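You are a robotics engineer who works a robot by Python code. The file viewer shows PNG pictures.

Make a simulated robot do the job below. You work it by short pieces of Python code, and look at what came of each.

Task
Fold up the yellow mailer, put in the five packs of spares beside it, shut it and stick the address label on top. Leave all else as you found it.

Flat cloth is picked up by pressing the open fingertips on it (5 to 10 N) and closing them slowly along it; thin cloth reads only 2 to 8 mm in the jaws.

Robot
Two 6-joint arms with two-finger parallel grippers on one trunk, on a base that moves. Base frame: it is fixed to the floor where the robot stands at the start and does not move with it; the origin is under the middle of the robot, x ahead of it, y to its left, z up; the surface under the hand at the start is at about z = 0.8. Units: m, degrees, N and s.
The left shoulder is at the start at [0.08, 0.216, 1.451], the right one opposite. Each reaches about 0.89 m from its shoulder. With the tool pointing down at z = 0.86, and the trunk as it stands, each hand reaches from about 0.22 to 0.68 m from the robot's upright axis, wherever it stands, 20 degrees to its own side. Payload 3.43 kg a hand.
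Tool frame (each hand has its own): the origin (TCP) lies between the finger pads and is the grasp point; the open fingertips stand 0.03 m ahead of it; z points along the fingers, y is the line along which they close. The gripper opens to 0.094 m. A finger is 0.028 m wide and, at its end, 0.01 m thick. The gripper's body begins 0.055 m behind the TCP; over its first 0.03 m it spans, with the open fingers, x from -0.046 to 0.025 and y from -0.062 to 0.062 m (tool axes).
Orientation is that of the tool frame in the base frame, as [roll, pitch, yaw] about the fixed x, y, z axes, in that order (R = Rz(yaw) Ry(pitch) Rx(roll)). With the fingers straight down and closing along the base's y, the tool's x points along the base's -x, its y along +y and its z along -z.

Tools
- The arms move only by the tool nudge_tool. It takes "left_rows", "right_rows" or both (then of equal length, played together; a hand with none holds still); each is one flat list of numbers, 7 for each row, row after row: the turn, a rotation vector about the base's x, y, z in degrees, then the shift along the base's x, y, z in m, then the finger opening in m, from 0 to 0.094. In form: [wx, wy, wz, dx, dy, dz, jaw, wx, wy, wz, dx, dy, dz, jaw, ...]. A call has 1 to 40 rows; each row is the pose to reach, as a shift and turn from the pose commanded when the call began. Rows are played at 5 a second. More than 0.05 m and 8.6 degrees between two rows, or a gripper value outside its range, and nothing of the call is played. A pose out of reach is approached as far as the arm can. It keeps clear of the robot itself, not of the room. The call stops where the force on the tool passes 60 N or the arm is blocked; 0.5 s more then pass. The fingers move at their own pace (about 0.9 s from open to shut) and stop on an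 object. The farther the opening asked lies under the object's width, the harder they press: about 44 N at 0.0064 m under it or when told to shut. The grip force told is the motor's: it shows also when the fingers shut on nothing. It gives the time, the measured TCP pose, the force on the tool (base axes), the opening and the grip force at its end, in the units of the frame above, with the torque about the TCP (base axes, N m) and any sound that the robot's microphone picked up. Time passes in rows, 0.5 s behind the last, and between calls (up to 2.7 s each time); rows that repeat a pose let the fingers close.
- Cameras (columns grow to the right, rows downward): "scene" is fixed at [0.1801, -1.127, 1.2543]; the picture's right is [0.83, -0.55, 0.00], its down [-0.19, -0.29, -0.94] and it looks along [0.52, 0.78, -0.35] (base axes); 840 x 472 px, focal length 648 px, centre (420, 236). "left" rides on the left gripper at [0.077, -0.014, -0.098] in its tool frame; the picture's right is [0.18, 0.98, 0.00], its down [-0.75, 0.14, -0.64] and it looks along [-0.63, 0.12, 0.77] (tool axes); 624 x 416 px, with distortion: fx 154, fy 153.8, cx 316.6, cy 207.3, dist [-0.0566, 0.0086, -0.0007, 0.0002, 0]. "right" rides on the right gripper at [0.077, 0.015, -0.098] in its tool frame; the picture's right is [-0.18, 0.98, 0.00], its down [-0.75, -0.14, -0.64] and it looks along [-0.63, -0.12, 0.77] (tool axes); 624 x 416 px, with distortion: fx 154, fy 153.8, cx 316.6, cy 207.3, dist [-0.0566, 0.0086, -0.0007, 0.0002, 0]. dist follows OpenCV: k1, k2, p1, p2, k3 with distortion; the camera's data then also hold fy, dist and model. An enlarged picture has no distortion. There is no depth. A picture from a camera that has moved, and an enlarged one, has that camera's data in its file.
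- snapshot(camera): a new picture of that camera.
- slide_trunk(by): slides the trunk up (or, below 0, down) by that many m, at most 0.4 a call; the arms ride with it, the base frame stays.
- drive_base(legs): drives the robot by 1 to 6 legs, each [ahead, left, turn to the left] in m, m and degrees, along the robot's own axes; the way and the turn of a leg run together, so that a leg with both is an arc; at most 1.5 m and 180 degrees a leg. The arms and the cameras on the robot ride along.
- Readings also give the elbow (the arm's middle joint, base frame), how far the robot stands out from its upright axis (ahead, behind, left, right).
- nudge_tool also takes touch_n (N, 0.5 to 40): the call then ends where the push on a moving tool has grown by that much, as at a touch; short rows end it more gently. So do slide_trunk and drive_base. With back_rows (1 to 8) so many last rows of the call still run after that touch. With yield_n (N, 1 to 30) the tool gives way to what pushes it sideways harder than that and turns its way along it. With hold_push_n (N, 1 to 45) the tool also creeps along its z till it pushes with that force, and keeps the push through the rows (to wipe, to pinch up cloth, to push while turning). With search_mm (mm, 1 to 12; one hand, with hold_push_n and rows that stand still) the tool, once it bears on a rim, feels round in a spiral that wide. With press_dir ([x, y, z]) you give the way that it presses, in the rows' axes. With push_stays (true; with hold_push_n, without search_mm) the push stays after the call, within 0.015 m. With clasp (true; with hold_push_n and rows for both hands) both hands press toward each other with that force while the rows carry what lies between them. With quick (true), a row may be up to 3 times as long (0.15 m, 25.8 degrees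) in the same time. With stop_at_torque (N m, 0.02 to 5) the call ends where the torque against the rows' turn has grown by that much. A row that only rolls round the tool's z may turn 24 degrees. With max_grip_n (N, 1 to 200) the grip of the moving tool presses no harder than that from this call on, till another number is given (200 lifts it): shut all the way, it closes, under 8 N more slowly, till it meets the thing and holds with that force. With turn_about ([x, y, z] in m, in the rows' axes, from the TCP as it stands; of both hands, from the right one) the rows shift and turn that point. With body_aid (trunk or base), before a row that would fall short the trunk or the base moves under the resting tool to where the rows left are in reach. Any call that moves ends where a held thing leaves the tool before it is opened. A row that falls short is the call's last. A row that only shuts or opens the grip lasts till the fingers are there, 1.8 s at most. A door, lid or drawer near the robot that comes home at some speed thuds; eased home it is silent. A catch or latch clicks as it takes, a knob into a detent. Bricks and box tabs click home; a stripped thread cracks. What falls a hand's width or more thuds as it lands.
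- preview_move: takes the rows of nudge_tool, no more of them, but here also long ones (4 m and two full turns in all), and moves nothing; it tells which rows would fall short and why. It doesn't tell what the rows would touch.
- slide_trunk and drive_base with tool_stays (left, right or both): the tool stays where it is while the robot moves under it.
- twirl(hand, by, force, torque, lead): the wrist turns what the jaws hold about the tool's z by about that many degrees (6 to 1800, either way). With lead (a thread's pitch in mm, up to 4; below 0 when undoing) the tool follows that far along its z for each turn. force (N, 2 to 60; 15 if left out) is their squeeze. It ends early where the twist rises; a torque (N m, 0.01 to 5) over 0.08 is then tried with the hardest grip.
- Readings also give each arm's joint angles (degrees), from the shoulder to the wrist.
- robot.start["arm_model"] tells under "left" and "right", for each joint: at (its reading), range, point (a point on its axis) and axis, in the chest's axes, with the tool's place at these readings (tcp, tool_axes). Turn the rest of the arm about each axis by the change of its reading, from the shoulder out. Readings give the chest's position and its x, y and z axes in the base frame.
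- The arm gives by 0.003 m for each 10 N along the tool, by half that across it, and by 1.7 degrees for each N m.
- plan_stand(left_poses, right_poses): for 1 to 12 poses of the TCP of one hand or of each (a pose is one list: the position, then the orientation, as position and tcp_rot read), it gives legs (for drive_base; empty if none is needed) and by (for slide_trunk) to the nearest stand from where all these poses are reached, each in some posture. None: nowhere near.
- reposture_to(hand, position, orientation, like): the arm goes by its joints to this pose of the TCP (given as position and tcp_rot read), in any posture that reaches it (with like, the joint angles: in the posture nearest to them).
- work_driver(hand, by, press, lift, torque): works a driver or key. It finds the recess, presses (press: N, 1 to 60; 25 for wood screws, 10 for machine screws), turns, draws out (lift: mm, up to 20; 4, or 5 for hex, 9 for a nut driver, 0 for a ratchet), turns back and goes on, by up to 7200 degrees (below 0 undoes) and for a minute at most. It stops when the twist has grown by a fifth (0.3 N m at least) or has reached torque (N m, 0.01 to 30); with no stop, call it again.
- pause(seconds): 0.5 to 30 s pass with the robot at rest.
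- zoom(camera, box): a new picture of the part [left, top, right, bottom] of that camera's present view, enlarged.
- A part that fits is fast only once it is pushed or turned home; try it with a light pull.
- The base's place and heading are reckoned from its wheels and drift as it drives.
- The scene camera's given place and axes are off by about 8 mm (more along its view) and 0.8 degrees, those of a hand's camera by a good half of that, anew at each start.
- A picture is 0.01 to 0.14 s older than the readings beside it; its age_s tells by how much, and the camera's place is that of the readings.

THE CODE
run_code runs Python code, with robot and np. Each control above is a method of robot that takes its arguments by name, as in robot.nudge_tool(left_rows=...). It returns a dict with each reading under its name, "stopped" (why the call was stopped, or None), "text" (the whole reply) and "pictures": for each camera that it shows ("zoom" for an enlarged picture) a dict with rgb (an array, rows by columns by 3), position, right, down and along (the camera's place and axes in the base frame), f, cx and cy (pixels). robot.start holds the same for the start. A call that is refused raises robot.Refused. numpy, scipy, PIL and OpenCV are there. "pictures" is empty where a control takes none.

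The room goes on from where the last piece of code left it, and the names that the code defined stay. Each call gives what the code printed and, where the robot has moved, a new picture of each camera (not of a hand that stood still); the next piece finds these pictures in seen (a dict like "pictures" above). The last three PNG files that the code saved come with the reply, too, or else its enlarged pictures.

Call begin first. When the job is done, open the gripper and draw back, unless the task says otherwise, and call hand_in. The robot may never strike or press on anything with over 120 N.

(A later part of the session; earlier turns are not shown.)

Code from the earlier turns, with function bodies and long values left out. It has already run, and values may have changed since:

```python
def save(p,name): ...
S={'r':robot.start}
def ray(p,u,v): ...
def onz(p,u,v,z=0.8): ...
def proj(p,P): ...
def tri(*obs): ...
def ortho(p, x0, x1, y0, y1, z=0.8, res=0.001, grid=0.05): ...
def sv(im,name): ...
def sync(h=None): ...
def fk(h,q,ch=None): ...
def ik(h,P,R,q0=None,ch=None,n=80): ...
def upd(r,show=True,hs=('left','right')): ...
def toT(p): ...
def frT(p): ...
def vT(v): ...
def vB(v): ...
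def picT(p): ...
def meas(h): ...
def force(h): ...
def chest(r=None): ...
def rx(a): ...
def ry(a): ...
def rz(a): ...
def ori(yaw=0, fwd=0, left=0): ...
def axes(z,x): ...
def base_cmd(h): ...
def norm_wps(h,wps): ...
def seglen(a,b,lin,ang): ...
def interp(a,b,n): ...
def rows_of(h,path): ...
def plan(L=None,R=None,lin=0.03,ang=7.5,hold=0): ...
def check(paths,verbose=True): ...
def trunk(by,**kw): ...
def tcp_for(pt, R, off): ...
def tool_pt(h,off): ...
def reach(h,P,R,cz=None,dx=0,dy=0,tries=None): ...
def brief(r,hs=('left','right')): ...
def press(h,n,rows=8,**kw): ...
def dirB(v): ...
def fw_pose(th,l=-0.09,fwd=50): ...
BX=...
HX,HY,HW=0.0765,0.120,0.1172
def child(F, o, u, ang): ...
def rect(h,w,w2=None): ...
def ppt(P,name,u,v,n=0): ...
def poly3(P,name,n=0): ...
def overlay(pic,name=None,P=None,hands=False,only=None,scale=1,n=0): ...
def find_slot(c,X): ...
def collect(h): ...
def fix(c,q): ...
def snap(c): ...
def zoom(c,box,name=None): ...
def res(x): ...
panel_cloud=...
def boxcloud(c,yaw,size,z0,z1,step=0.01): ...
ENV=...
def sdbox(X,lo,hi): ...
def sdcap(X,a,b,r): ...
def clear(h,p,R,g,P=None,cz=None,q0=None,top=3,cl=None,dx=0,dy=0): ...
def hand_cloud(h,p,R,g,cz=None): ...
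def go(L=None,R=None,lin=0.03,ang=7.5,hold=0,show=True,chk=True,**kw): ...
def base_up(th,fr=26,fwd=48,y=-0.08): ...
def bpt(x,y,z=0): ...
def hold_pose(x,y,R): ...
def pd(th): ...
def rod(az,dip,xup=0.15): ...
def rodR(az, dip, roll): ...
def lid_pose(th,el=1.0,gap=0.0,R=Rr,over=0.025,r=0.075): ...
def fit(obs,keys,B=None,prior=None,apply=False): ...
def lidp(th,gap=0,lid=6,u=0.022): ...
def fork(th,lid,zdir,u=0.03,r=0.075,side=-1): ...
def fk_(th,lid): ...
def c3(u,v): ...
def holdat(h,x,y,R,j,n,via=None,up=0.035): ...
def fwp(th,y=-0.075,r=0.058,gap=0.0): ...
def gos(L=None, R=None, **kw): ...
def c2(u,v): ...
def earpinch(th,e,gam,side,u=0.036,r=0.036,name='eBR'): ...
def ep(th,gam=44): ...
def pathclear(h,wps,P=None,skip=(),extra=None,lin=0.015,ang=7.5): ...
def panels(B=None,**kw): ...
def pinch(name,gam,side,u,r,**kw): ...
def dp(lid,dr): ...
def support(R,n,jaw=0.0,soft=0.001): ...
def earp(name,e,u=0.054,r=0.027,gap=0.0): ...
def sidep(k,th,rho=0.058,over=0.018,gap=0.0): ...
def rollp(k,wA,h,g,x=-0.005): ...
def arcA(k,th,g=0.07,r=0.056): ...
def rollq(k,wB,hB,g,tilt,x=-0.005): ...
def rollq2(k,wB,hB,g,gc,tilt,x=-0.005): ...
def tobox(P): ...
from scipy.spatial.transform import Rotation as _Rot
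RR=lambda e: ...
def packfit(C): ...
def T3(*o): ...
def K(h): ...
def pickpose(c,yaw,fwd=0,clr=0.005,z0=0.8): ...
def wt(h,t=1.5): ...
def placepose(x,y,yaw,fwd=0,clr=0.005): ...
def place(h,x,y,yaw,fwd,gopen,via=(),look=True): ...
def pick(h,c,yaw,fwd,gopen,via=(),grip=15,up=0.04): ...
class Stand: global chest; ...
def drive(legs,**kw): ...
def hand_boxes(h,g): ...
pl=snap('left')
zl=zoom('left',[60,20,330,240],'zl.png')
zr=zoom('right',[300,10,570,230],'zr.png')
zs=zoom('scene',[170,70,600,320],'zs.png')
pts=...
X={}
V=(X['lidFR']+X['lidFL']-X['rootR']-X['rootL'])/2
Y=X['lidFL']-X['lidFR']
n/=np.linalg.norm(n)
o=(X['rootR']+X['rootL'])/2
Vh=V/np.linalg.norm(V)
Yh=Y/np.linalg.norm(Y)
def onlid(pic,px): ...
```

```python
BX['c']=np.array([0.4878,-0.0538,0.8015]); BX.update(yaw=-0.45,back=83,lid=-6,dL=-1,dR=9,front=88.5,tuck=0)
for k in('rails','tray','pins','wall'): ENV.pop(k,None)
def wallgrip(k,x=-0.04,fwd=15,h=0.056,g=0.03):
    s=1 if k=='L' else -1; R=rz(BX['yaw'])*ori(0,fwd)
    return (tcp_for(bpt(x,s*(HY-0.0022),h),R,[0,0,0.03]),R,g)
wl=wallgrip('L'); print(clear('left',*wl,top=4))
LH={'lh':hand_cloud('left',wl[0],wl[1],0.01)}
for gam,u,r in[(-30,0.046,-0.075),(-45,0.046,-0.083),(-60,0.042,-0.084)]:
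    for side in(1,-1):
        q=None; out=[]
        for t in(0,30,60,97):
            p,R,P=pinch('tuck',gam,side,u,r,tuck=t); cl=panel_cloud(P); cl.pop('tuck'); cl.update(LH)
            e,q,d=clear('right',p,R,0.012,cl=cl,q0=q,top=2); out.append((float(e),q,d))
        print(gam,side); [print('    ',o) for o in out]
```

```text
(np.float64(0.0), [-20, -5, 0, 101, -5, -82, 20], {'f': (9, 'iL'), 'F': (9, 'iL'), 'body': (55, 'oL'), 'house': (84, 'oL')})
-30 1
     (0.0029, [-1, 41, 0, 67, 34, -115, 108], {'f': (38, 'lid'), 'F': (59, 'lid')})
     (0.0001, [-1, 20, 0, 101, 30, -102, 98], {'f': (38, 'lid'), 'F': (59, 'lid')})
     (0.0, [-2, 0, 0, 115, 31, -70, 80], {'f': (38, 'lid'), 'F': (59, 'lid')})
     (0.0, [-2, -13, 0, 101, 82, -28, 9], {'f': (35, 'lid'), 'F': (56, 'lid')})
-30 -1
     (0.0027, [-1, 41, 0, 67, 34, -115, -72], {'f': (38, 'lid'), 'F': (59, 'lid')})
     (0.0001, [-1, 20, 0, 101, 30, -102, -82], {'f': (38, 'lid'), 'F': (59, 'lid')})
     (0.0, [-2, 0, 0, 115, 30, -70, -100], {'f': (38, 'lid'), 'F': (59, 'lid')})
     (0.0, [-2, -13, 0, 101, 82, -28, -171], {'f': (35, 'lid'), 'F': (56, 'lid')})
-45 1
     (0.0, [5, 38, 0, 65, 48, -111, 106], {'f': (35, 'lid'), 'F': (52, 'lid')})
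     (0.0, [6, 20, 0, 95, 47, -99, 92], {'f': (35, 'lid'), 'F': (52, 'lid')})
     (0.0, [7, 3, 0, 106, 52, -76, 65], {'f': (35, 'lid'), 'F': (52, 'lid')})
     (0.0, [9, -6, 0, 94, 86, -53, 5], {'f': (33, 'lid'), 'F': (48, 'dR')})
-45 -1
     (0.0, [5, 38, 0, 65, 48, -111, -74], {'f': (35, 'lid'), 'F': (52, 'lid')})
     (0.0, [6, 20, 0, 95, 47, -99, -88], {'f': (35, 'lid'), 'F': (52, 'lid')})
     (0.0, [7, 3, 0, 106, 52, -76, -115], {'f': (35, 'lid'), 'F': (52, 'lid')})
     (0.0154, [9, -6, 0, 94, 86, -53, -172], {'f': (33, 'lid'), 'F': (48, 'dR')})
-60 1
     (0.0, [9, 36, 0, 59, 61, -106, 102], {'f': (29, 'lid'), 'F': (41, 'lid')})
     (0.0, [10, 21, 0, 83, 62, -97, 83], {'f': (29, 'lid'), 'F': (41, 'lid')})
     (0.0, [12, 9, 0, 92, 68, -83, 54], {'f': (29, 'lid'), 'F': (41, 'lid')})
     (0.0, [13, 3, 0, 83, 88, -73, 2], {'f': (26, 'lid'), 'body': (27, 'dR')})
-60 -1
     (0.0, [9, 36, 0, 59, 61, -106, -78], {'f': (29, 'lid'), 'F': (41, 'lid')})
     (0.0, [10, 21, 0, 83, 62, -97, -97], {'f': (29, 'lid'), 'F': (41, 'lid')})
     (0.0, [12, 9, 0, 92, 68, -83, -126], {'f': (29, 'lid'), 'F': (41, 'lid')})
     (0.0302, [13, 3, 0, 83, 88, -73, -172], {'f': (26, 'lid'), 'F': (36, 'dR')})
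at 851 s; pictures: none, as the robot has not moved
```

```python
w=[(np.array([0.43,0.10,0.98]),ori(0,25),0.03),(wl[0]+[-0.01,0,0.045],wl[1],0.03),wl]
pathclear('left',w); go(L=w,lin=0.02,hold=1,show=False)
go(L=[(wl[0],wl[1],0.0)],hold=6,max_grip_n=25)
def tk(t,back=0.0,g=0.0,**kw):
    p,R,P=pinch('tuck',-45,1,0.046,-0.083,tuck=t,**kw); return (p-R.apply([0,0,back]),R,g)
w=[(np.array([0.52,-0.29,1.10]),tk(75)[1],0.024),(np.array([0.58,-0.24,1.13]),tk(30)[1],0.024),tk(0,0.04,0.024)]
pathclear('right',w,extra=LH); go(R=w,lin=0.025,hold=1)
zr=zoom('right',[220,90,420,240]); overlay(zr,'zr_o.png',scale=2,only=['lid','tuck','dR'])
zs=zoom('scene',[270,30,500,160]); overlay(zs,'zs_o.png',only=['lid','tuck','dR'])
```

```text
path 16 ikerr 0.0001 {'f': (9, 'iL', 13), 'F': (9, 'iL', 15), 'body': (55, 'oL', 15), 'house': (84, 'oL', 15), 'bbox': (129, 'lid', 11)}
  L [0.44   0.0646 0.8868] z [ 0.26 -0.   -0.97] x [-0.97  0.01 -0.26] F [-0.7 -0.9 -0.1] M [-0.04 -0.03  0.  ] gap 0.0084 g 30.4
  path 24 ikerr 0.0004 {'f': (19, 'tuck', 23), 'F': (42, 'tuck', 23), 'body': (100, 'tuck', 23), 'bbox': (127, 'tuck', 23), 'cam': (149, 'oR', 0)}
  R [ 0.6281 -0.1875  1.1144] z [-0.16  0.71 -0.69] x [0.16 0.71 0.69] F [ 0.9 -0.7  0.7] M [-0.01  0.   -0.04] gap 0.0241 g 0.1
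at 862 s; pictures: scene, right, left, zr_o.png, zs_o.png
```

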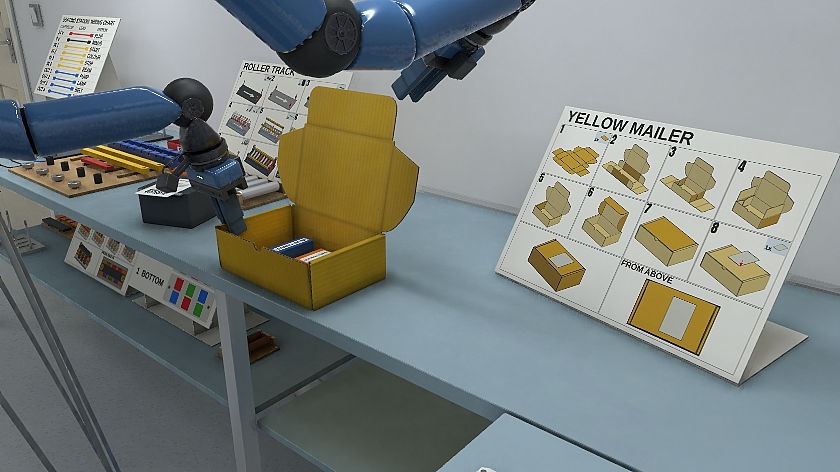

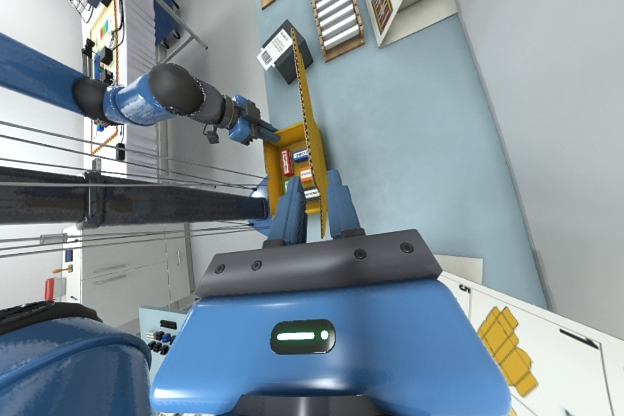

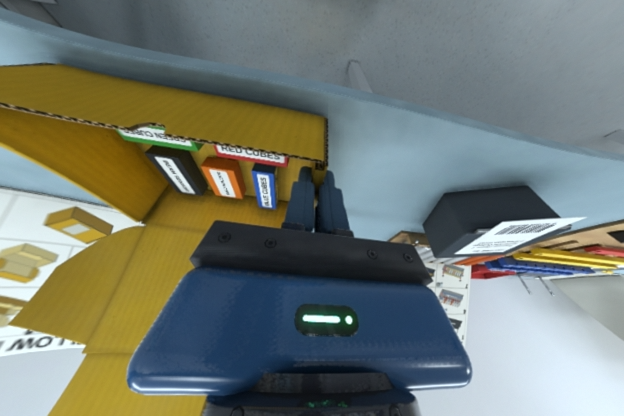

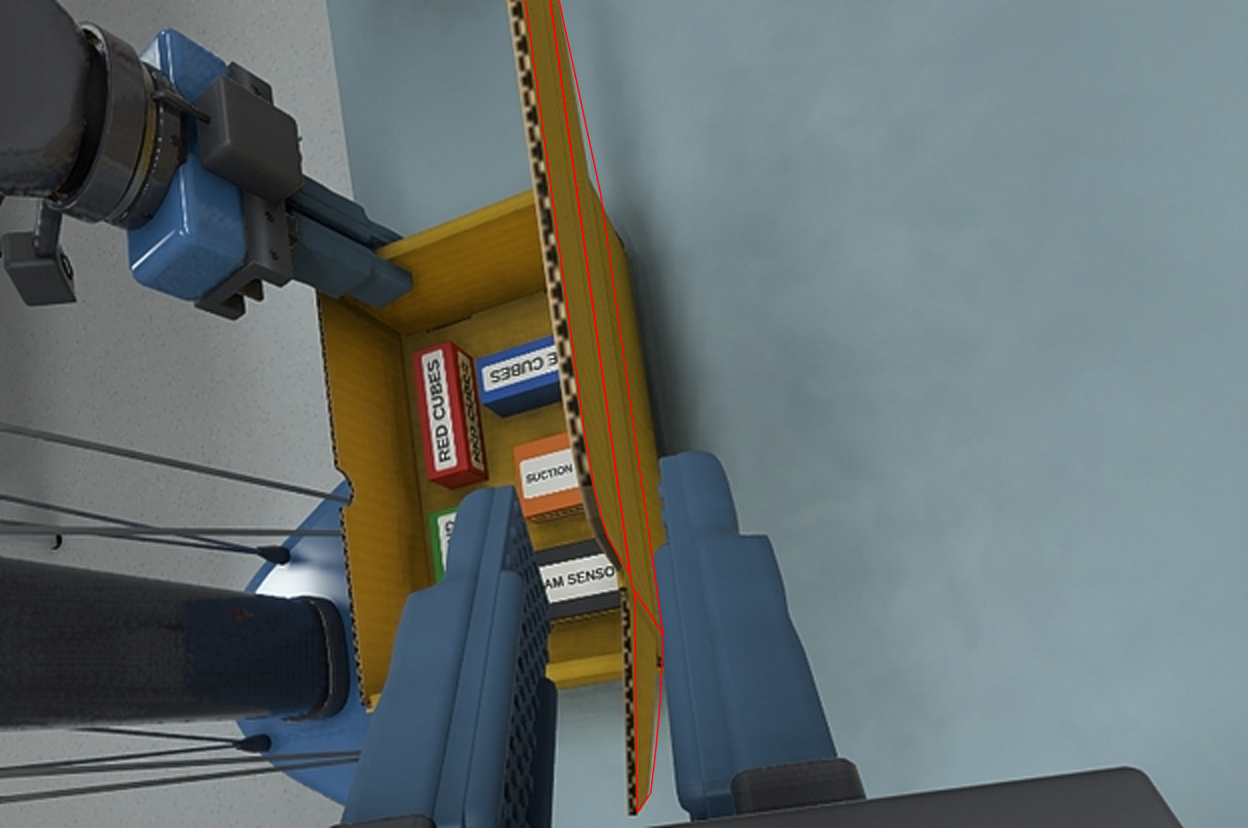

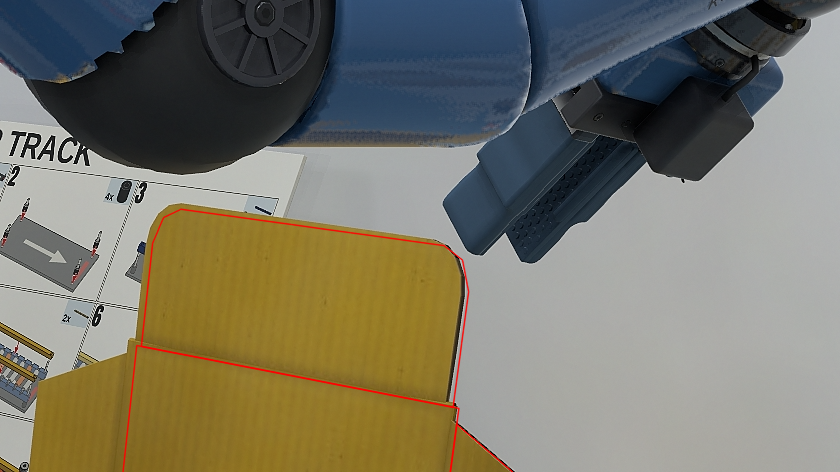

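```python
S['keep_right']=True
go(R=[tk(0,0,0.024)],lin=0.008,hold=1,touch_n=5); assert not S['r']['stopped']
go(R=[tk(0,0,0.0)],hold=6,max_grip_n=25)
gos(R=[tk(t) for t in range(10,51,10)],ang=3,hold=1)
zs=zoom('scene',[200,30,500,200]); overlay(zs,'zs_o.png',P=panels(tuck=50),only=['lid','tuck','dR'])
```

```text
R [ 0.6221 -0.16    1.0859] z [-0.16  0.71 -0.69] x [0.16 0.71 0.69] F [ 0.5 -0.4  0.2] M [0.   0.   0.03] gap 0.0241 g 0.0
  R [ 0.6223 -0.1603  1.0856] z [-0.16  0.71 -0.69] x [0.16 0.71 0.69] F [-0.7  0.4  1.9] M [ 0.    0.01 -0.02] gap 0.002 g 26.8
  R [ 0.5668 -0.1596  1.0749] z [ 0.43  0.71 -0.56] x [-0.42  0.71  0.57] F [-1.2  2.4  3. ] M [0.01 0.21 0.06] gap 0.002 g 28.0
at 871 s; pictures: scene, right, zs_o.png
```

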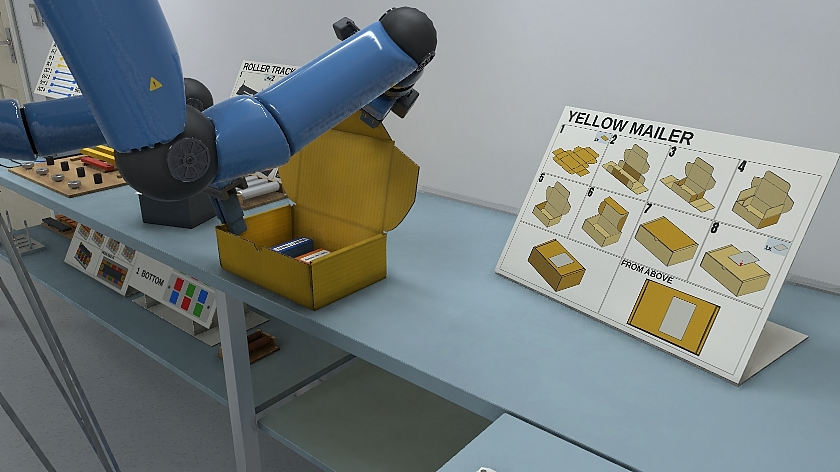

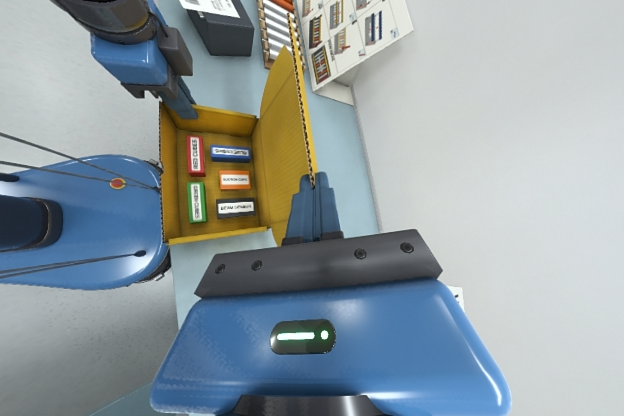

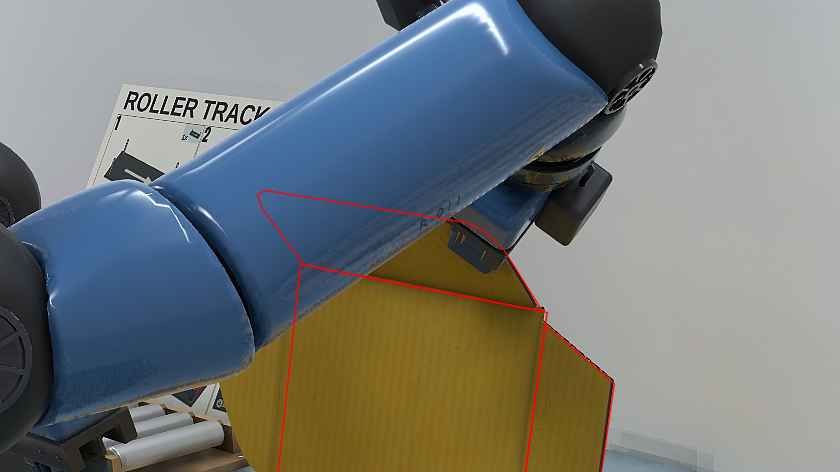

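```python
def hinge_moment(h,pt,axis):
    r=S['r']; M=vT(r[h+'_moment']); F=vT(r[h+'_mean force']) if h+'_mean force' in r else force(h); p=meas(h)[0]
    return round(float((M+np.cross(p-pt,F))@axis),3)
Pt=ppt(panels(),'tuck',0,0); ax=rz(BX['yaw']).apply([0,1,0])
gos(R=[tk(t) for t in(60,70,80,92)],ang=3,hold=4); print('M',hinge_moment('right',Pt,ax))
zs=zoom('scene',[200,30,500,200]); overlay(zs,'zs_o.png',P=panels(tuck=92),only=['lid','tuck','dR'])
gos(R=[tk(t) for t in(80,72)],ang=3,hold=4); print('M',hinge_moment('right',Pt,ax))
gos(R=[tk(58)],ang=3,hold=4); print('M',hinge_moment('right',Pt,ax))
go(R=[tk(58,0,0.008),tk(58,0,0.016),tk(58,0,0.024)],hold=3,show=False)
go(R=[tk(58,0.045,0.024)],lin=0.01,hold=1); S['keep_right']=False
pr=snap('right'); overlay(pr,'pr_o.png',P=panels(tuck=58),scale=2)
```

```text
R [ 0.5411 -0.1589  1.0347] z [ 0.7   0.7  -0.13] x [-0.69  0.71  0.13] F [-0.5  0.7  4.1] M [ 0.09 -0.02  0.09] gap 0.002 g 26.9
M 0.154
  R [ 0.55   -0.1585  1.0559] z [ 0.61  0.7  -0.36] x [-0.6   0.71  0.36] F [0.7 2.7 2.8] M [ 0.   -0.14  0.01] gap 0.002 g 27.8
M 0.068
  R [ 0.5588 -0.1596  1.0684] z [ 0.51  0.7  -0.5 ] x [-0.5   0.71  0.49] F [-0.4  0.7  2. ] M [-0.06 -0.16 -0.02] gap 0.002 g 27.1
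M -0.033
  R [ 0.5364 -0.1912  1.0897] z [ 0.51  0.7  -0.5 ] x [-0.5   0.71  0.5 ] F [ 0.7 -1.2  0.5] M [ 0.02  0.01 -0.01] gap 0.0236 g 0.1
at 883 s; pictures: scene, right, zs_o.png, pr_o.png
```

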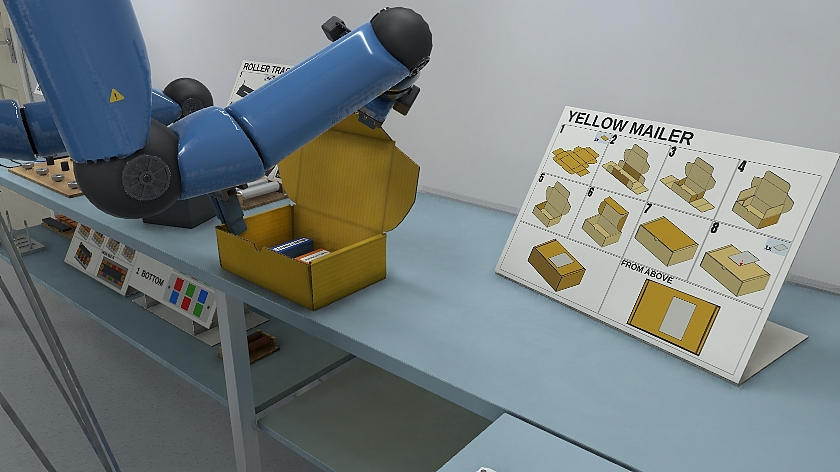

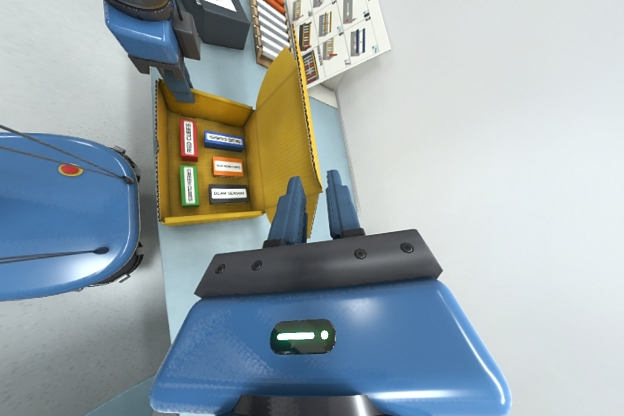

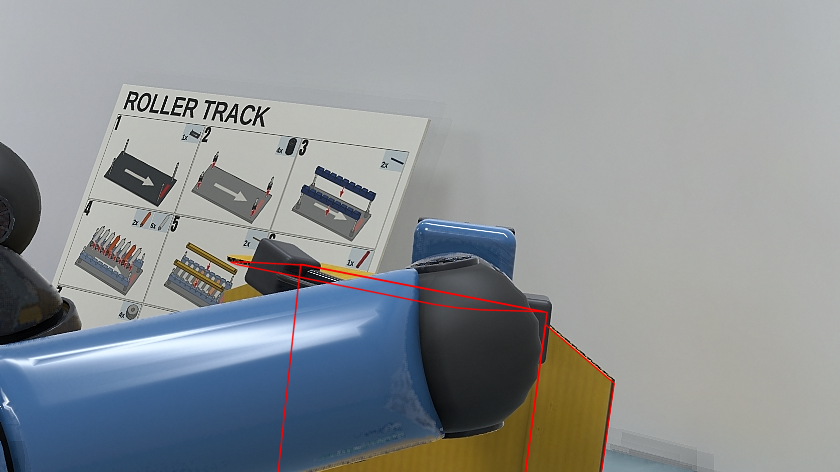

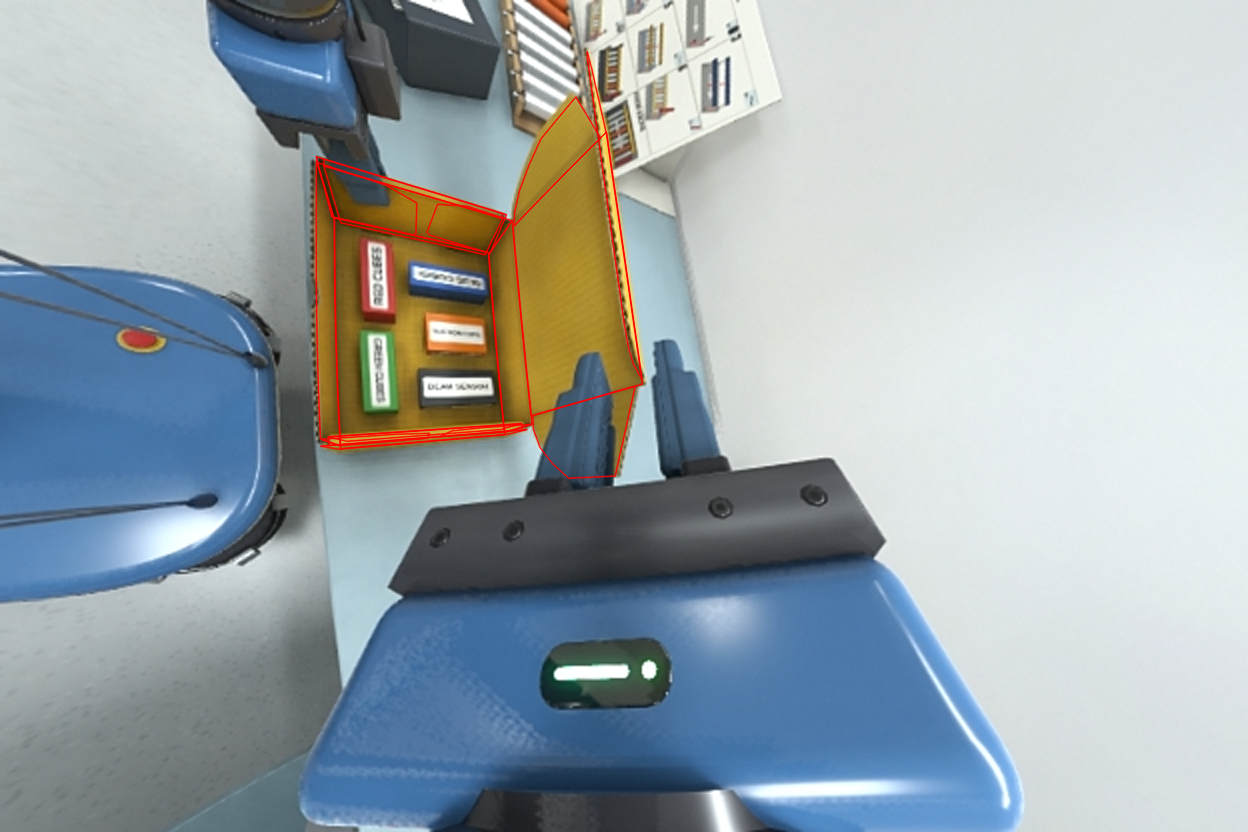

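```python
BX['tuck']=60
def df(k,d,back=0.0,g=0.0,gam=45,u=0.046,r=0.099,**kw):
    p,R,P=pinch('d'+k,gam,-1,u,r,**{'d'+k:d},**kw); return (p-R.apply([0,0,back]),R,g)
for k,h in(('R','right'),('L','left')):
    q=None
    for d in(0,30,60,90):
        p,R,_=df(k,d); cl=panel_cloud(panels(**{'d'+k:d})); cl.pop('d'+k)
        e,q,dd=clear(h,p,R,0.012,cl=cl,q0=q,top=3); print(k,d,np.round(p,3),float(e),q,dd)
for a,cz in[(-0.08,1.455),(-0.12,1.40),(-0.12,1.30),(-0.16,1.30),(-0.12,1.22)]:
    print(a,cz)
    with Stand(a,-0.054,0,cz):
        q=None
        for d,lid in[(57,-6),(90,-6),(90,10),(90,25),(90,40),(90,48)]:
            p,R,_=df('R',d,lid=lid); cl=panel_cloud(panels(dR=d,lid=lid,dL=d)); cl.pop('dR')
            e,q,dd=clear('right',p,R,0.012,cl=cl,q0=q,top=3); w_=reach('right',p,R,tries=q)[2]; print('   ',d,lid,float(e),q,dd,'wrist',np.round(w_[5],2),'elb',np.round(w_[3],2))
```

```text
R 0 [ 0.599 -0.23   0.992] 0.0 [12, 36, 0, 51, 43, -106, -91] {'f': (35, 'lid'), 'F': (52, 'lid'), 'body': (78, 'tuck')}
R 30 [ 0.566 -0.221  1.   ] 0.0 [12, 16, 0, 88, 40, -97, -59] {'f': (35, 'lid'), 'F': (52, 'lid'), 'body': (54, 'tuck')}
R 60 [ 0.543 -0.196  1.005] 0.0 [2, 4, 0, 108, 21, -84, -26] {'body': (32, 'tuck'), 'f': (35, 'lid'), 'F': (44, 'tuck')}
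R 90 [ 0.534 -0.163  1.007] 0.0 [-15, 2, 0, 111, -8, -82, 15] {'body': (16, 'tuck'), 'F': (34, 'tuck'), 'f': (35, 'lid')}
L 0 [0.602 0.121 0.992] 0.0 [9, 36, 0, 51, 44, -104, -90] {'f': (35, 'lid'), 'F': (52, 'lid'), 'body': (78, 'tuck')}
L 30 [0.569 0.112 1.   ] 0.0 [8, 16, 0, 88, 39, -95, -57] {'f': (35, 'lid'), 'F': (52, 'lid'), 'body': (54, 'tuck')}
L 60 [0.545 0.088 1.005] 0.0 [-2, 4, 0, 107, 20, -83, -23] {'body': (32, 'tuck'), 'f': (35, 'lid'), 'F': (44, 'tuck')}
L 90 [0.536 0.054 1.007] 0.0 [-19, 3, 0, 109, -10, -82, 18] {'body': (16, 'tuck'), 'F': (34, 'tuck'), 'f': (35, 'lid')}
-0.08 1.455
    57 -6 0.0001 [1, 18, 0, 88, 23, -80, -29] {'body': (33, 'tuck'), 'f': (35, 'lid'), 'F': (45, 'tuck')} wrist [ 0.46 -0.28  1.17] elb [ 0.14 -0.27  1.12]
    90 -6 0.0 [-14, 15, 0, 93, -8, -77, 14] {'body': (16, 'tuck'), 'F': (34, 'tuck'), 'f': (35, 'lid')} wrist [ 0.43 -0.16  1.18] elb [ 0.12 -0.24  1.12]
    90 10 0.0 [-17, 2, 0, 101, -15, -57, 21] {'body': (16, 'tuck'), 'F': (34, 'tuck'), 'f': (35, 'lid')} wrist [ 0.35 -0.16  1.13] elb [ 0.04 -0.25  1.09]
    90 25 0.0 [-20, -7, 0, 98, -34, -35, 38] {'body': (16, 'tuck'), 'F': (34, 'tuck'), 'f': (35, 'lid')} wrist [ 0.29 -0.16  1.06] elb [-0.01 -0.27  1.09]
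    90 40 0.0 [-23, -9, 0, 86, -91, -23, 96] {'body': (16, 'tuck'), 'F': (34, 'tuck'), 'f': (35, 'lid')} wrist [ 0.25 -0.16  0.98] elb [-0.03 -0.28  1.09]
    90 48 0.0001 [-24, -8, 0, 75, -124, -30, 130] {'body': (16, 'tuck'), 'f': (26, 'iR'), 'F': (27, 'sR')} wrist [ 0.24 -0.16  0.94] elb [-0.02 -0.27  1.09]
-0.12 1.4
    57 -6 0.0 [1, 26, 0, 85, 23, -85, -27] {'body': (33, 'tuck'), 'f': (35, 'lid'), 'F': (45, 'tuck')} wrist [ 0.46 -0.28  1.17] elb [ 0.15 -0.27  1.09]
    90 -6 0.0 [-13, 24, 0, 91, -7, -83, 12] {'body': (16, 'tuck'), 'F': (34, 'tuck'), 'f': (35, 'lid')} wrist [ 0.43 -0.16  1.18] elb [ 0.13 -0.23  1.08]
    90 10 0.0 [-15, 10, 0, 101, -13, -65, 16] {'body': (16, 'tuck'), 'F': (34, 'tuck'), 'f': (35, 'lid')} wrist [ 0.35 -0.16  1.13] elb [ 0.05 -0.24  1.05]
    90 25 0.0001 [-18, -1, 0, 102, -25, -42, 28] {'body': (16, 'tuck'), 'F': (34, 'tuck'), 'f': (35, 'lid')} wrist [ 0.29 -0.16  1.06] elb [-0.01 -0.26  1.04]
    90 40 0.0 [-20, -6, 0, 93, -65, -22, 68] {'body': (16, 'tuck'), 'F': (34, 'tuck'), 'f': (35, 'lid')} wrist [ 0.25 -0.16  0.98] elb [-0.05 -0.27  1.04]
    90 48 0.0 [-21, -6, 0, 84, -108, -23, 111] {'body': (16, 'tuck'), 'f': (26, 'iR'), 'F': (27, 'sR')} wrist [ 0.24 -0.16  0.94] elb [-0.05 -0.27  1.04]
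-0.12 1.3
    57 -6 0.0 [1, 32, 0, 94, 23, -99, -21] {'body': (33, 'tuck'), 'f': (35, 'lid'), 'F': (45, 'tuck')} wrist [ 0.46 -0.28  1.17] elb [ 0.18 -0.27  1.01]
    90 -6 0.0 [-13, 30, 0, 99, -7, -98, 10] {'body': (16, 'tuck'), 'F': (34, 'tuck'), 'f': (35, 'lid')} wrist [ 0.43 -0.16  1.18] elb [ 0.16 -0.22  1.01]
    90 10 0.0 [-15, 16, 0, 112, -12, -81, 13] {'body': (16, 'tuck'), 'F': (34, 'tuck'), 'f': (35, 'lid')} wrist [ 0.35 -0.16  1.13] elb [ 0.08 -0.23  0.96]
    90 25 0.0 [-18, 3, 0, 116, -19, -59, 19] {'body': (16, 'tuck'), 'F': (34, 'tuck'), 'f': (35, 'lid')} wrist [ 0.29 -0.16  1.06] elb [ 0.01 -0.25  0.94]
    90 40 0.0 [-20, -6, 0, 111, -38, -34, 38] {'body': (16, 'tuck'), 'F': (34, 'tuck'), 'f': (35, 'lid')} wrist [ 0.25 -0.16  0.98] elb [-0.05 -0.27  0.94]
    90 48 0.0002 [-21, -8, 0, 105, -64, -24, 64] {'body': (16, 'tuck'), 'f': (26, 'iR'), 'F': (27, 'sR')} wrist [ 0.24 -0.16  0.94] elb [-0.06 -0.28  0.94]
-0.16 1.3
    57 -6 0.0 [1, 38, 0, 83, 23, -94, -23] {'body': (33, 'tuck'), 'f': (35, 'lid'), 'F': (45, 'tuck')} wrist [ 0.46 -0.28  1.17] elb [ 0.17 -0.27  1.04]
    90 -6 0.0 [-12, 36, 0, 90, -7, -94, 10] {'body': (16, 'tuck'), 'F': (34, 'tuck'), 'f': (35, 'lid')} wrist [ 0.43 -0.16  1.18] elb [ 0.15 -0.22  1.03]
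    90 10 0.0 [-14, 21, 0, 104, -11, -78, 12] {'body': (16, 'tuck'), 'F': (34, 'tuck'), 'f': (35, 'lid')} wrist [ 0.35 -0.16  1.13] elb [ 0.07 -0.23  0.98]
    90 25 0.0 [-16, 9, 0, 109, -18, -57, 18] {'body': (16, 'tuck'), 'F': (34, 'tuck'), 'f': (35, 'lid')} wrist [ 0.29 -0.16  1.06] elb [ 0.   -0.24  0.95]
    90 40 0.0 [-18, 0, 0, 105, -35, -32, 35] {'body': (16, 'tuck'), 'F': (34, 'tuck'), 'f': (35, 'lid')} wrist [ 0.25 -0.16  0.98] elb [-0.05 -0.26  0.94]
    90 48 0.0 [-19, -2, 0, 99, -62, -22, 61] {'body': (16, 'tuck'), 'f': (26, 'iR'), 'F': (27, 'sR')} wrist [ 0.24 -0.16  0.94] elb [-0.06 -0.26  0.94]
-0.12 1.22
    57 -6 0.0 [1, 40, 0, 97, 24, -109, -17] {'body': (33, 'tuck'), 'f': (35, 'lid'), 'F': (45, 'tuck')} wrist [ 0.46 -0.28  1.17] elb [ 0.22 -0.27  0.97]
    90 -6 0.0 [-13, 38, 0, 103, -7, -109, 9] {'body': (16, 'tuck'), 'F': (34, 'tuck'), 'f': (35, 'lid')} wrist [ 0.43 -0.16  1.18] elb [ 0.2  -0.21  0.96]
    90 10 0.0 [-15, 24, 0, 118, -12, -94, 10] {'body': (16, 'tuck'), 'F': (34, 'tuck'), 'f': (35, 'lid')} wrist [ 0.35 -0.16  1.13] elb [ 0.13 -0.22  0.9 ]
    90 25 0.0 [-18, 9, 0, 124, -17, -73, 14] {'body': (16, 'tuck'), 'F': (34, 'tuck'), 'f': (35, 'lid')} wrist [ 0.29 -0.16  1.06] elb [ 0.05 -0.24  0.87]
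    90 40 0.0 [-20, -3, 0, 122, -29, -46, 25] {'body': (16, 'tuck'), 'F': (34, 'tuck'), 'f': (35, 'lid')} wrist [ 0.25 -0.16  0.98] elb [-0.03 -0.26  0.86]
    90 48 0.0 [-21, -7, 0, 118, -42, -33, 39] {'body': (16, 'tuck'), 'f': (26, 'iR'), 'F': (27, 'sR')} wrist [ 0.24 -0.16  0.94] elb [-0.05 -0.27  0.86]
at 883 s; pictures: none, as the robot has not moved
```

```python
p,R=meas('right'); t9=df('R',9,0.04,0.024)
Rm=R*_Rot.from_rotvec([0,0,np.radians(-75)])
w=[(np.array([0.52,-0.27,1.11]),R,0.024),(np.array([0.54,-0.30,1.08]),Rm,0.024),(t9[0]+[-0.0,-0.02,0.02],t9[1],0.024),t9]
pathclear('right',w,extra=LH)
go(R=w,lin=0.025,hold=1)
zr=zoom('right',[220,90,420,240]); overlay(zr,'zr_o.png',scale=2,only=['lid','tuck','dR','back'])
zs=zoom('scene',[270,80,500,250]); overlay(zs,'zs_o.png',only=['lid','tuck','dR'])
```

```text
path 27 ikerr 0.0002 {'f': (15, 'dR', 26), 'F': (37, 'dR', 26), 'body': (95, 'dR', 26), 'bbox': (122, 'dR', 26)}
  R [ 0.5916 -0.2571  1.0244] z [-0.05  0.7  -0.72] x [-0.27 -0.7  -0.66] F [-0.   0.3 -0.2] M [ 0.02  0.02 -0.04] gap 0.0236 g 0.0
at 888 s; pictures: scene, right, zr_o.png, zs_o.png
```

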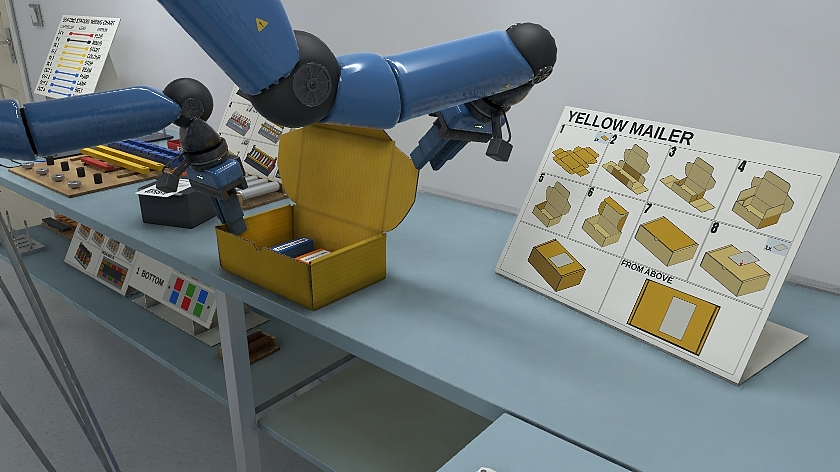

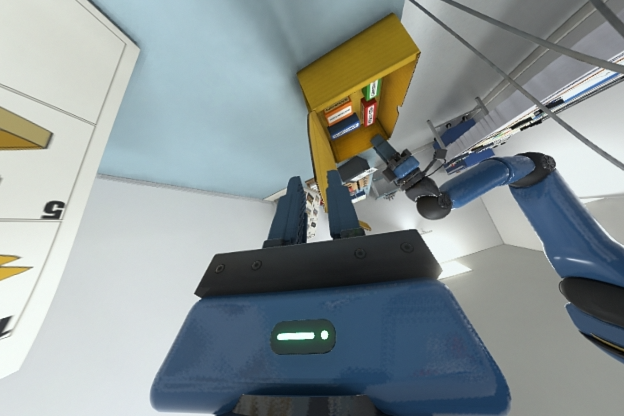

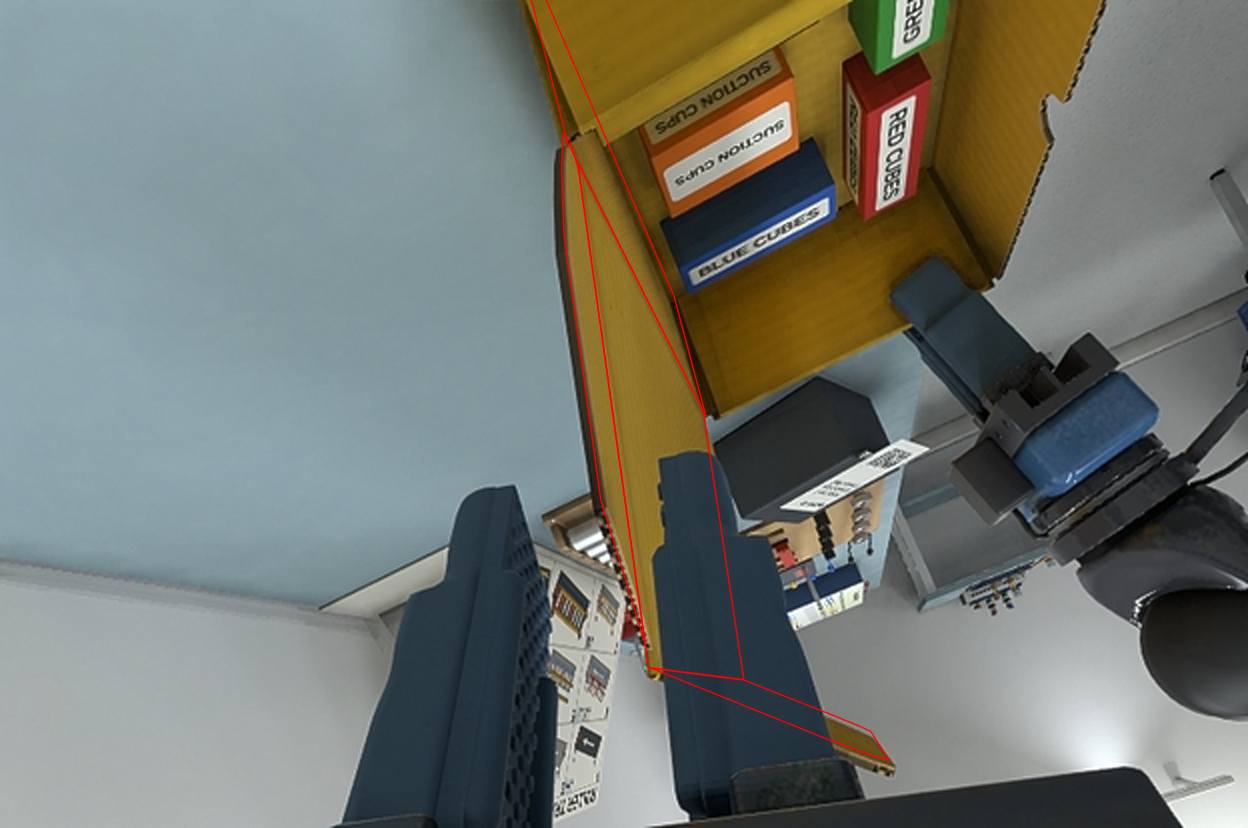

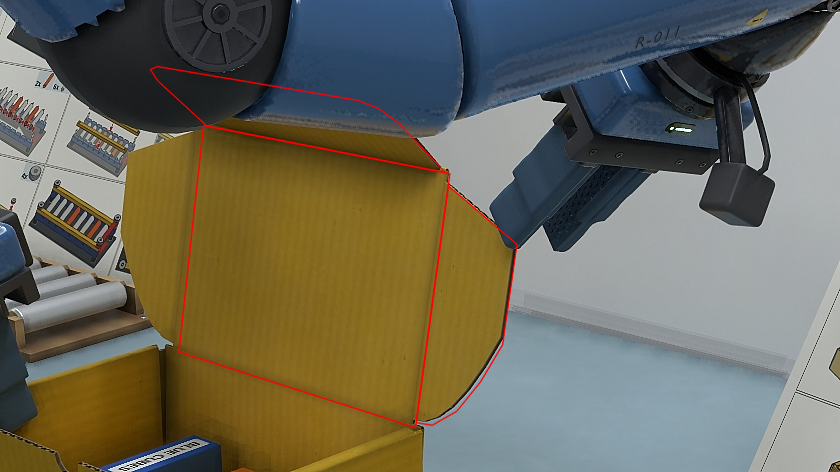

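```python
def dhinge(k,**kw):
    P=panels(**kw); F=P['lid'][0]; return ppt(P,'d'+k,0,0),F[:3,0]
S['keep_right']=True
go(R=[df('R',9,0,0.024)],lin=0.008,hold=1,touch_n=5); assert not S['r']['stopped']
go(R=[df('R',9)],hold=6,max_grip_n=15)
gos(R=[df('R',t) for t in(20,30,40,50)],ang=3,hold=3); print('M',hinge_moment('right',*dhinge('R')))
assert np.linalg.norm(force('right'))<15
gos(R=[df('R',t) for t in(60,70,80,88)],ang=3,hold=4); print('M',hinge_moment('right',*dhinge('R')))
pr=snap('right'); overlay(pr,'pr_o.png',P=panels(dR=88),scale=2)
zs=zoom('scene',[270,80,500,280]); overlay(zs,'zs_o.png',P=panels(dR=88),only=['lid','tuck','dR'])
```

```text
R [ 0.5896 -0.2293  0.9945] z [-0.05  0.7  -0.72] x [-0.27 -0.7  -0.66] F [-0.2 -0.8  0.9] M [-0.01  0.    0.  ] gap 0.0236 g 0.1
  R [ 0.591  -0.23    0.9947] z [-0.05  0.7  -0.72] x [-0.27 -0.7  -0.66] F [0.5 0.1 0.6] M [-0.03  0.07  0.05] gap 0.0024 g 14.9
  R [ 0.5495 -0.2059  1.0045] z [ 0.37  0.45 -0.81] x [-0.69 -0.45 -0.57] F [-0.8 -0.5 -2.3] M [0.   0.04 0.06] gap 0.0024 g 15.1
M 0.111
  R [ 0.5344 -0.165   1.007 ] z [ 0.53  0.02 -0.85] x [-0.85 -0.02 -0.53] F [-0.8 -0.6  1.5] M [0.02 0.02 0.02] gap 0.0024 g 15.0
M 0.076
at 901 s; pictures: scene, right, pr_o.png, zs_o.png
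```

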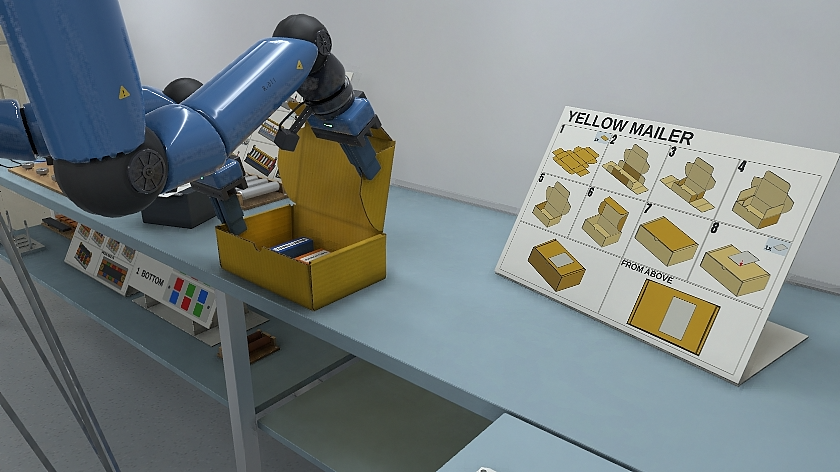

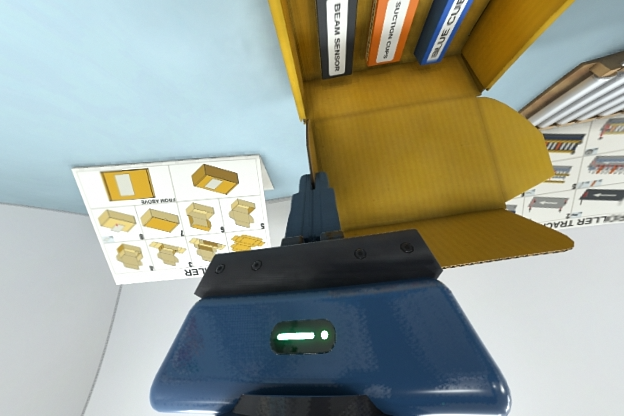

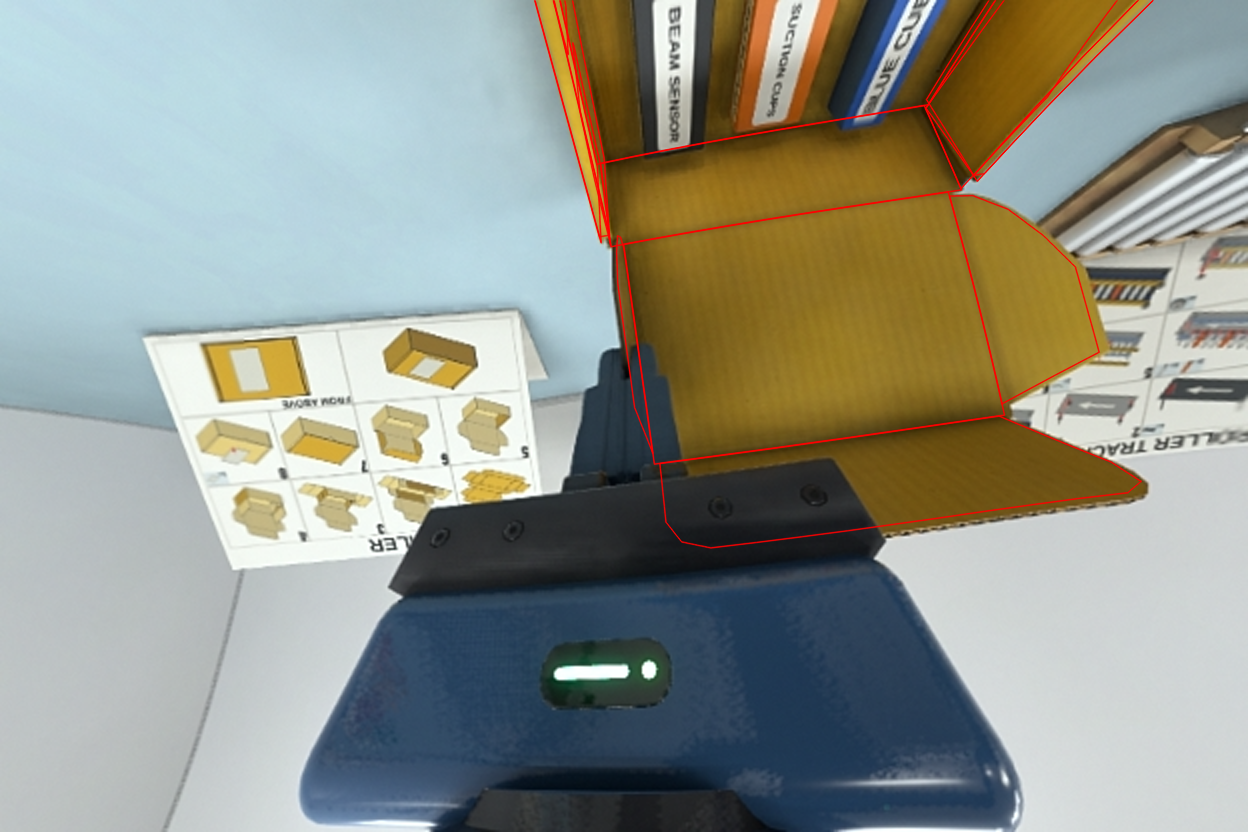

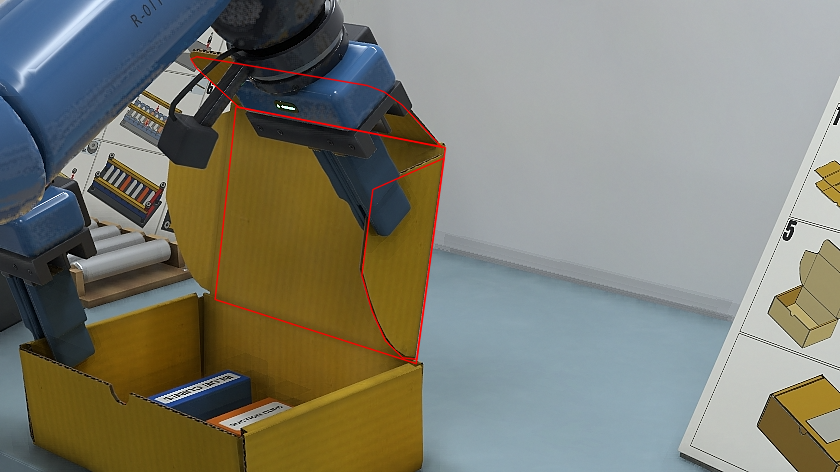

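```python
gos(R=[df('R',t) for t in(78,68,56)],ang=3,hold=4); print('M',hinge_moment('right',*dhinge('R')))
go(R=[df('R',56,0,0.008),df('R',56,0,0.016),df('R',56,0,0.024)],hold=3,show=False)
go(R=[df('R',56,0.045,0.024)],lin=0.01,hold=1); S['keep_right']=False
BX['dR']=56
zr=zoom('right',[220,90,420,240]); overlay(zr,'zr_o.png',scale=2,only=['lid','tuck','dR','back'])
wr=wallgrip('R'); w=[(np.array([0.46,-0.20,1.0]),ori(0,22),0.03),(wr[0]+[-0.01,0,0.045],wr[1],0.03),wr]
pathclear('right',w,extra=LH); go(R=w,lin=0.02,hold=1,show=False)
go(R=[(wr[0],wr[1],0.0)],hold=6,max_grip_n=25)
RH={'rh':hand_cloud('right',wr[0],wr[1],0.01)}
p,R=meas('left'); go(L=[(p,R,0.03)],hold=4,show=False)
t0=df('L',-1,0.04,0.024)
w=[(p+[-0.01,0,0.05],R,0.03),(np.array([0.50,0.18,1.03]),df('L',55)[1],0.024),(t0[0]+[0,0.02,0.02],t0[1],0.024),t0]
pathclear('left',w,extra=RH); go(L=w,lin=0.025,hold=1)
zl=zoom('left',[220,90,420,240]); overlay(zl,'zl_o.png',scale=2,only=['lid','tuck','dL','back'])
```

```text
R [ 0.5447 -0.2005  1.006 ] z [ 0.42  0.39 -0.82] x [-0.73 -0.39 -0.56] F [-0.1 -1.   0.1] M [-0.02  0.06  0.02] gap 0.0024 g 15.1
M 0.033
  R [ 0.5264 -0.2175  1.0427] z [ 0.42  0.39 -0.82] x [-0.73 -0.39 -0.56] F [-0.  -0.8  0.1] M [-0.01  0.02 -0.06] gap 0.0237 g 0.0
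  path 16 ikerr 0.0001 {'f': (9, 'oR', 13), 'F': (9, 'sR', 15), 'body': (55, 'oR', 15), 'bbox': (55, 'dR', 15)}
  R [ 0.4388 -0.1706  0.8884] z [ 0.26 -0.   -0.97] x [-0.96  0.01 -0.26] F [-0.3  2.1  1.1] M [0.03 0.14 0.04] gap 0.0087 g 20.5
  path 25 ikerr 0.0002 {'f': (9, 'sL', 0), 'F': (15, 'iL', 0), 'body': (68, 'oL', 0), 'bbox': (84, 'tuck', 6), 'cam': (146, 'disp', 21)}
  L [0.6103 0.1497 1.0205] z [-0.18 -0.71 -0.68] x [-0.14  0.71 -0.69] F [-0.1 -1.1  0.1] M [ 0.02 -0.03  0.02] gap 0.0233 g 0.0
at 918 s; pictures: scene, right, left, zr_o.png, zl_o.png
```

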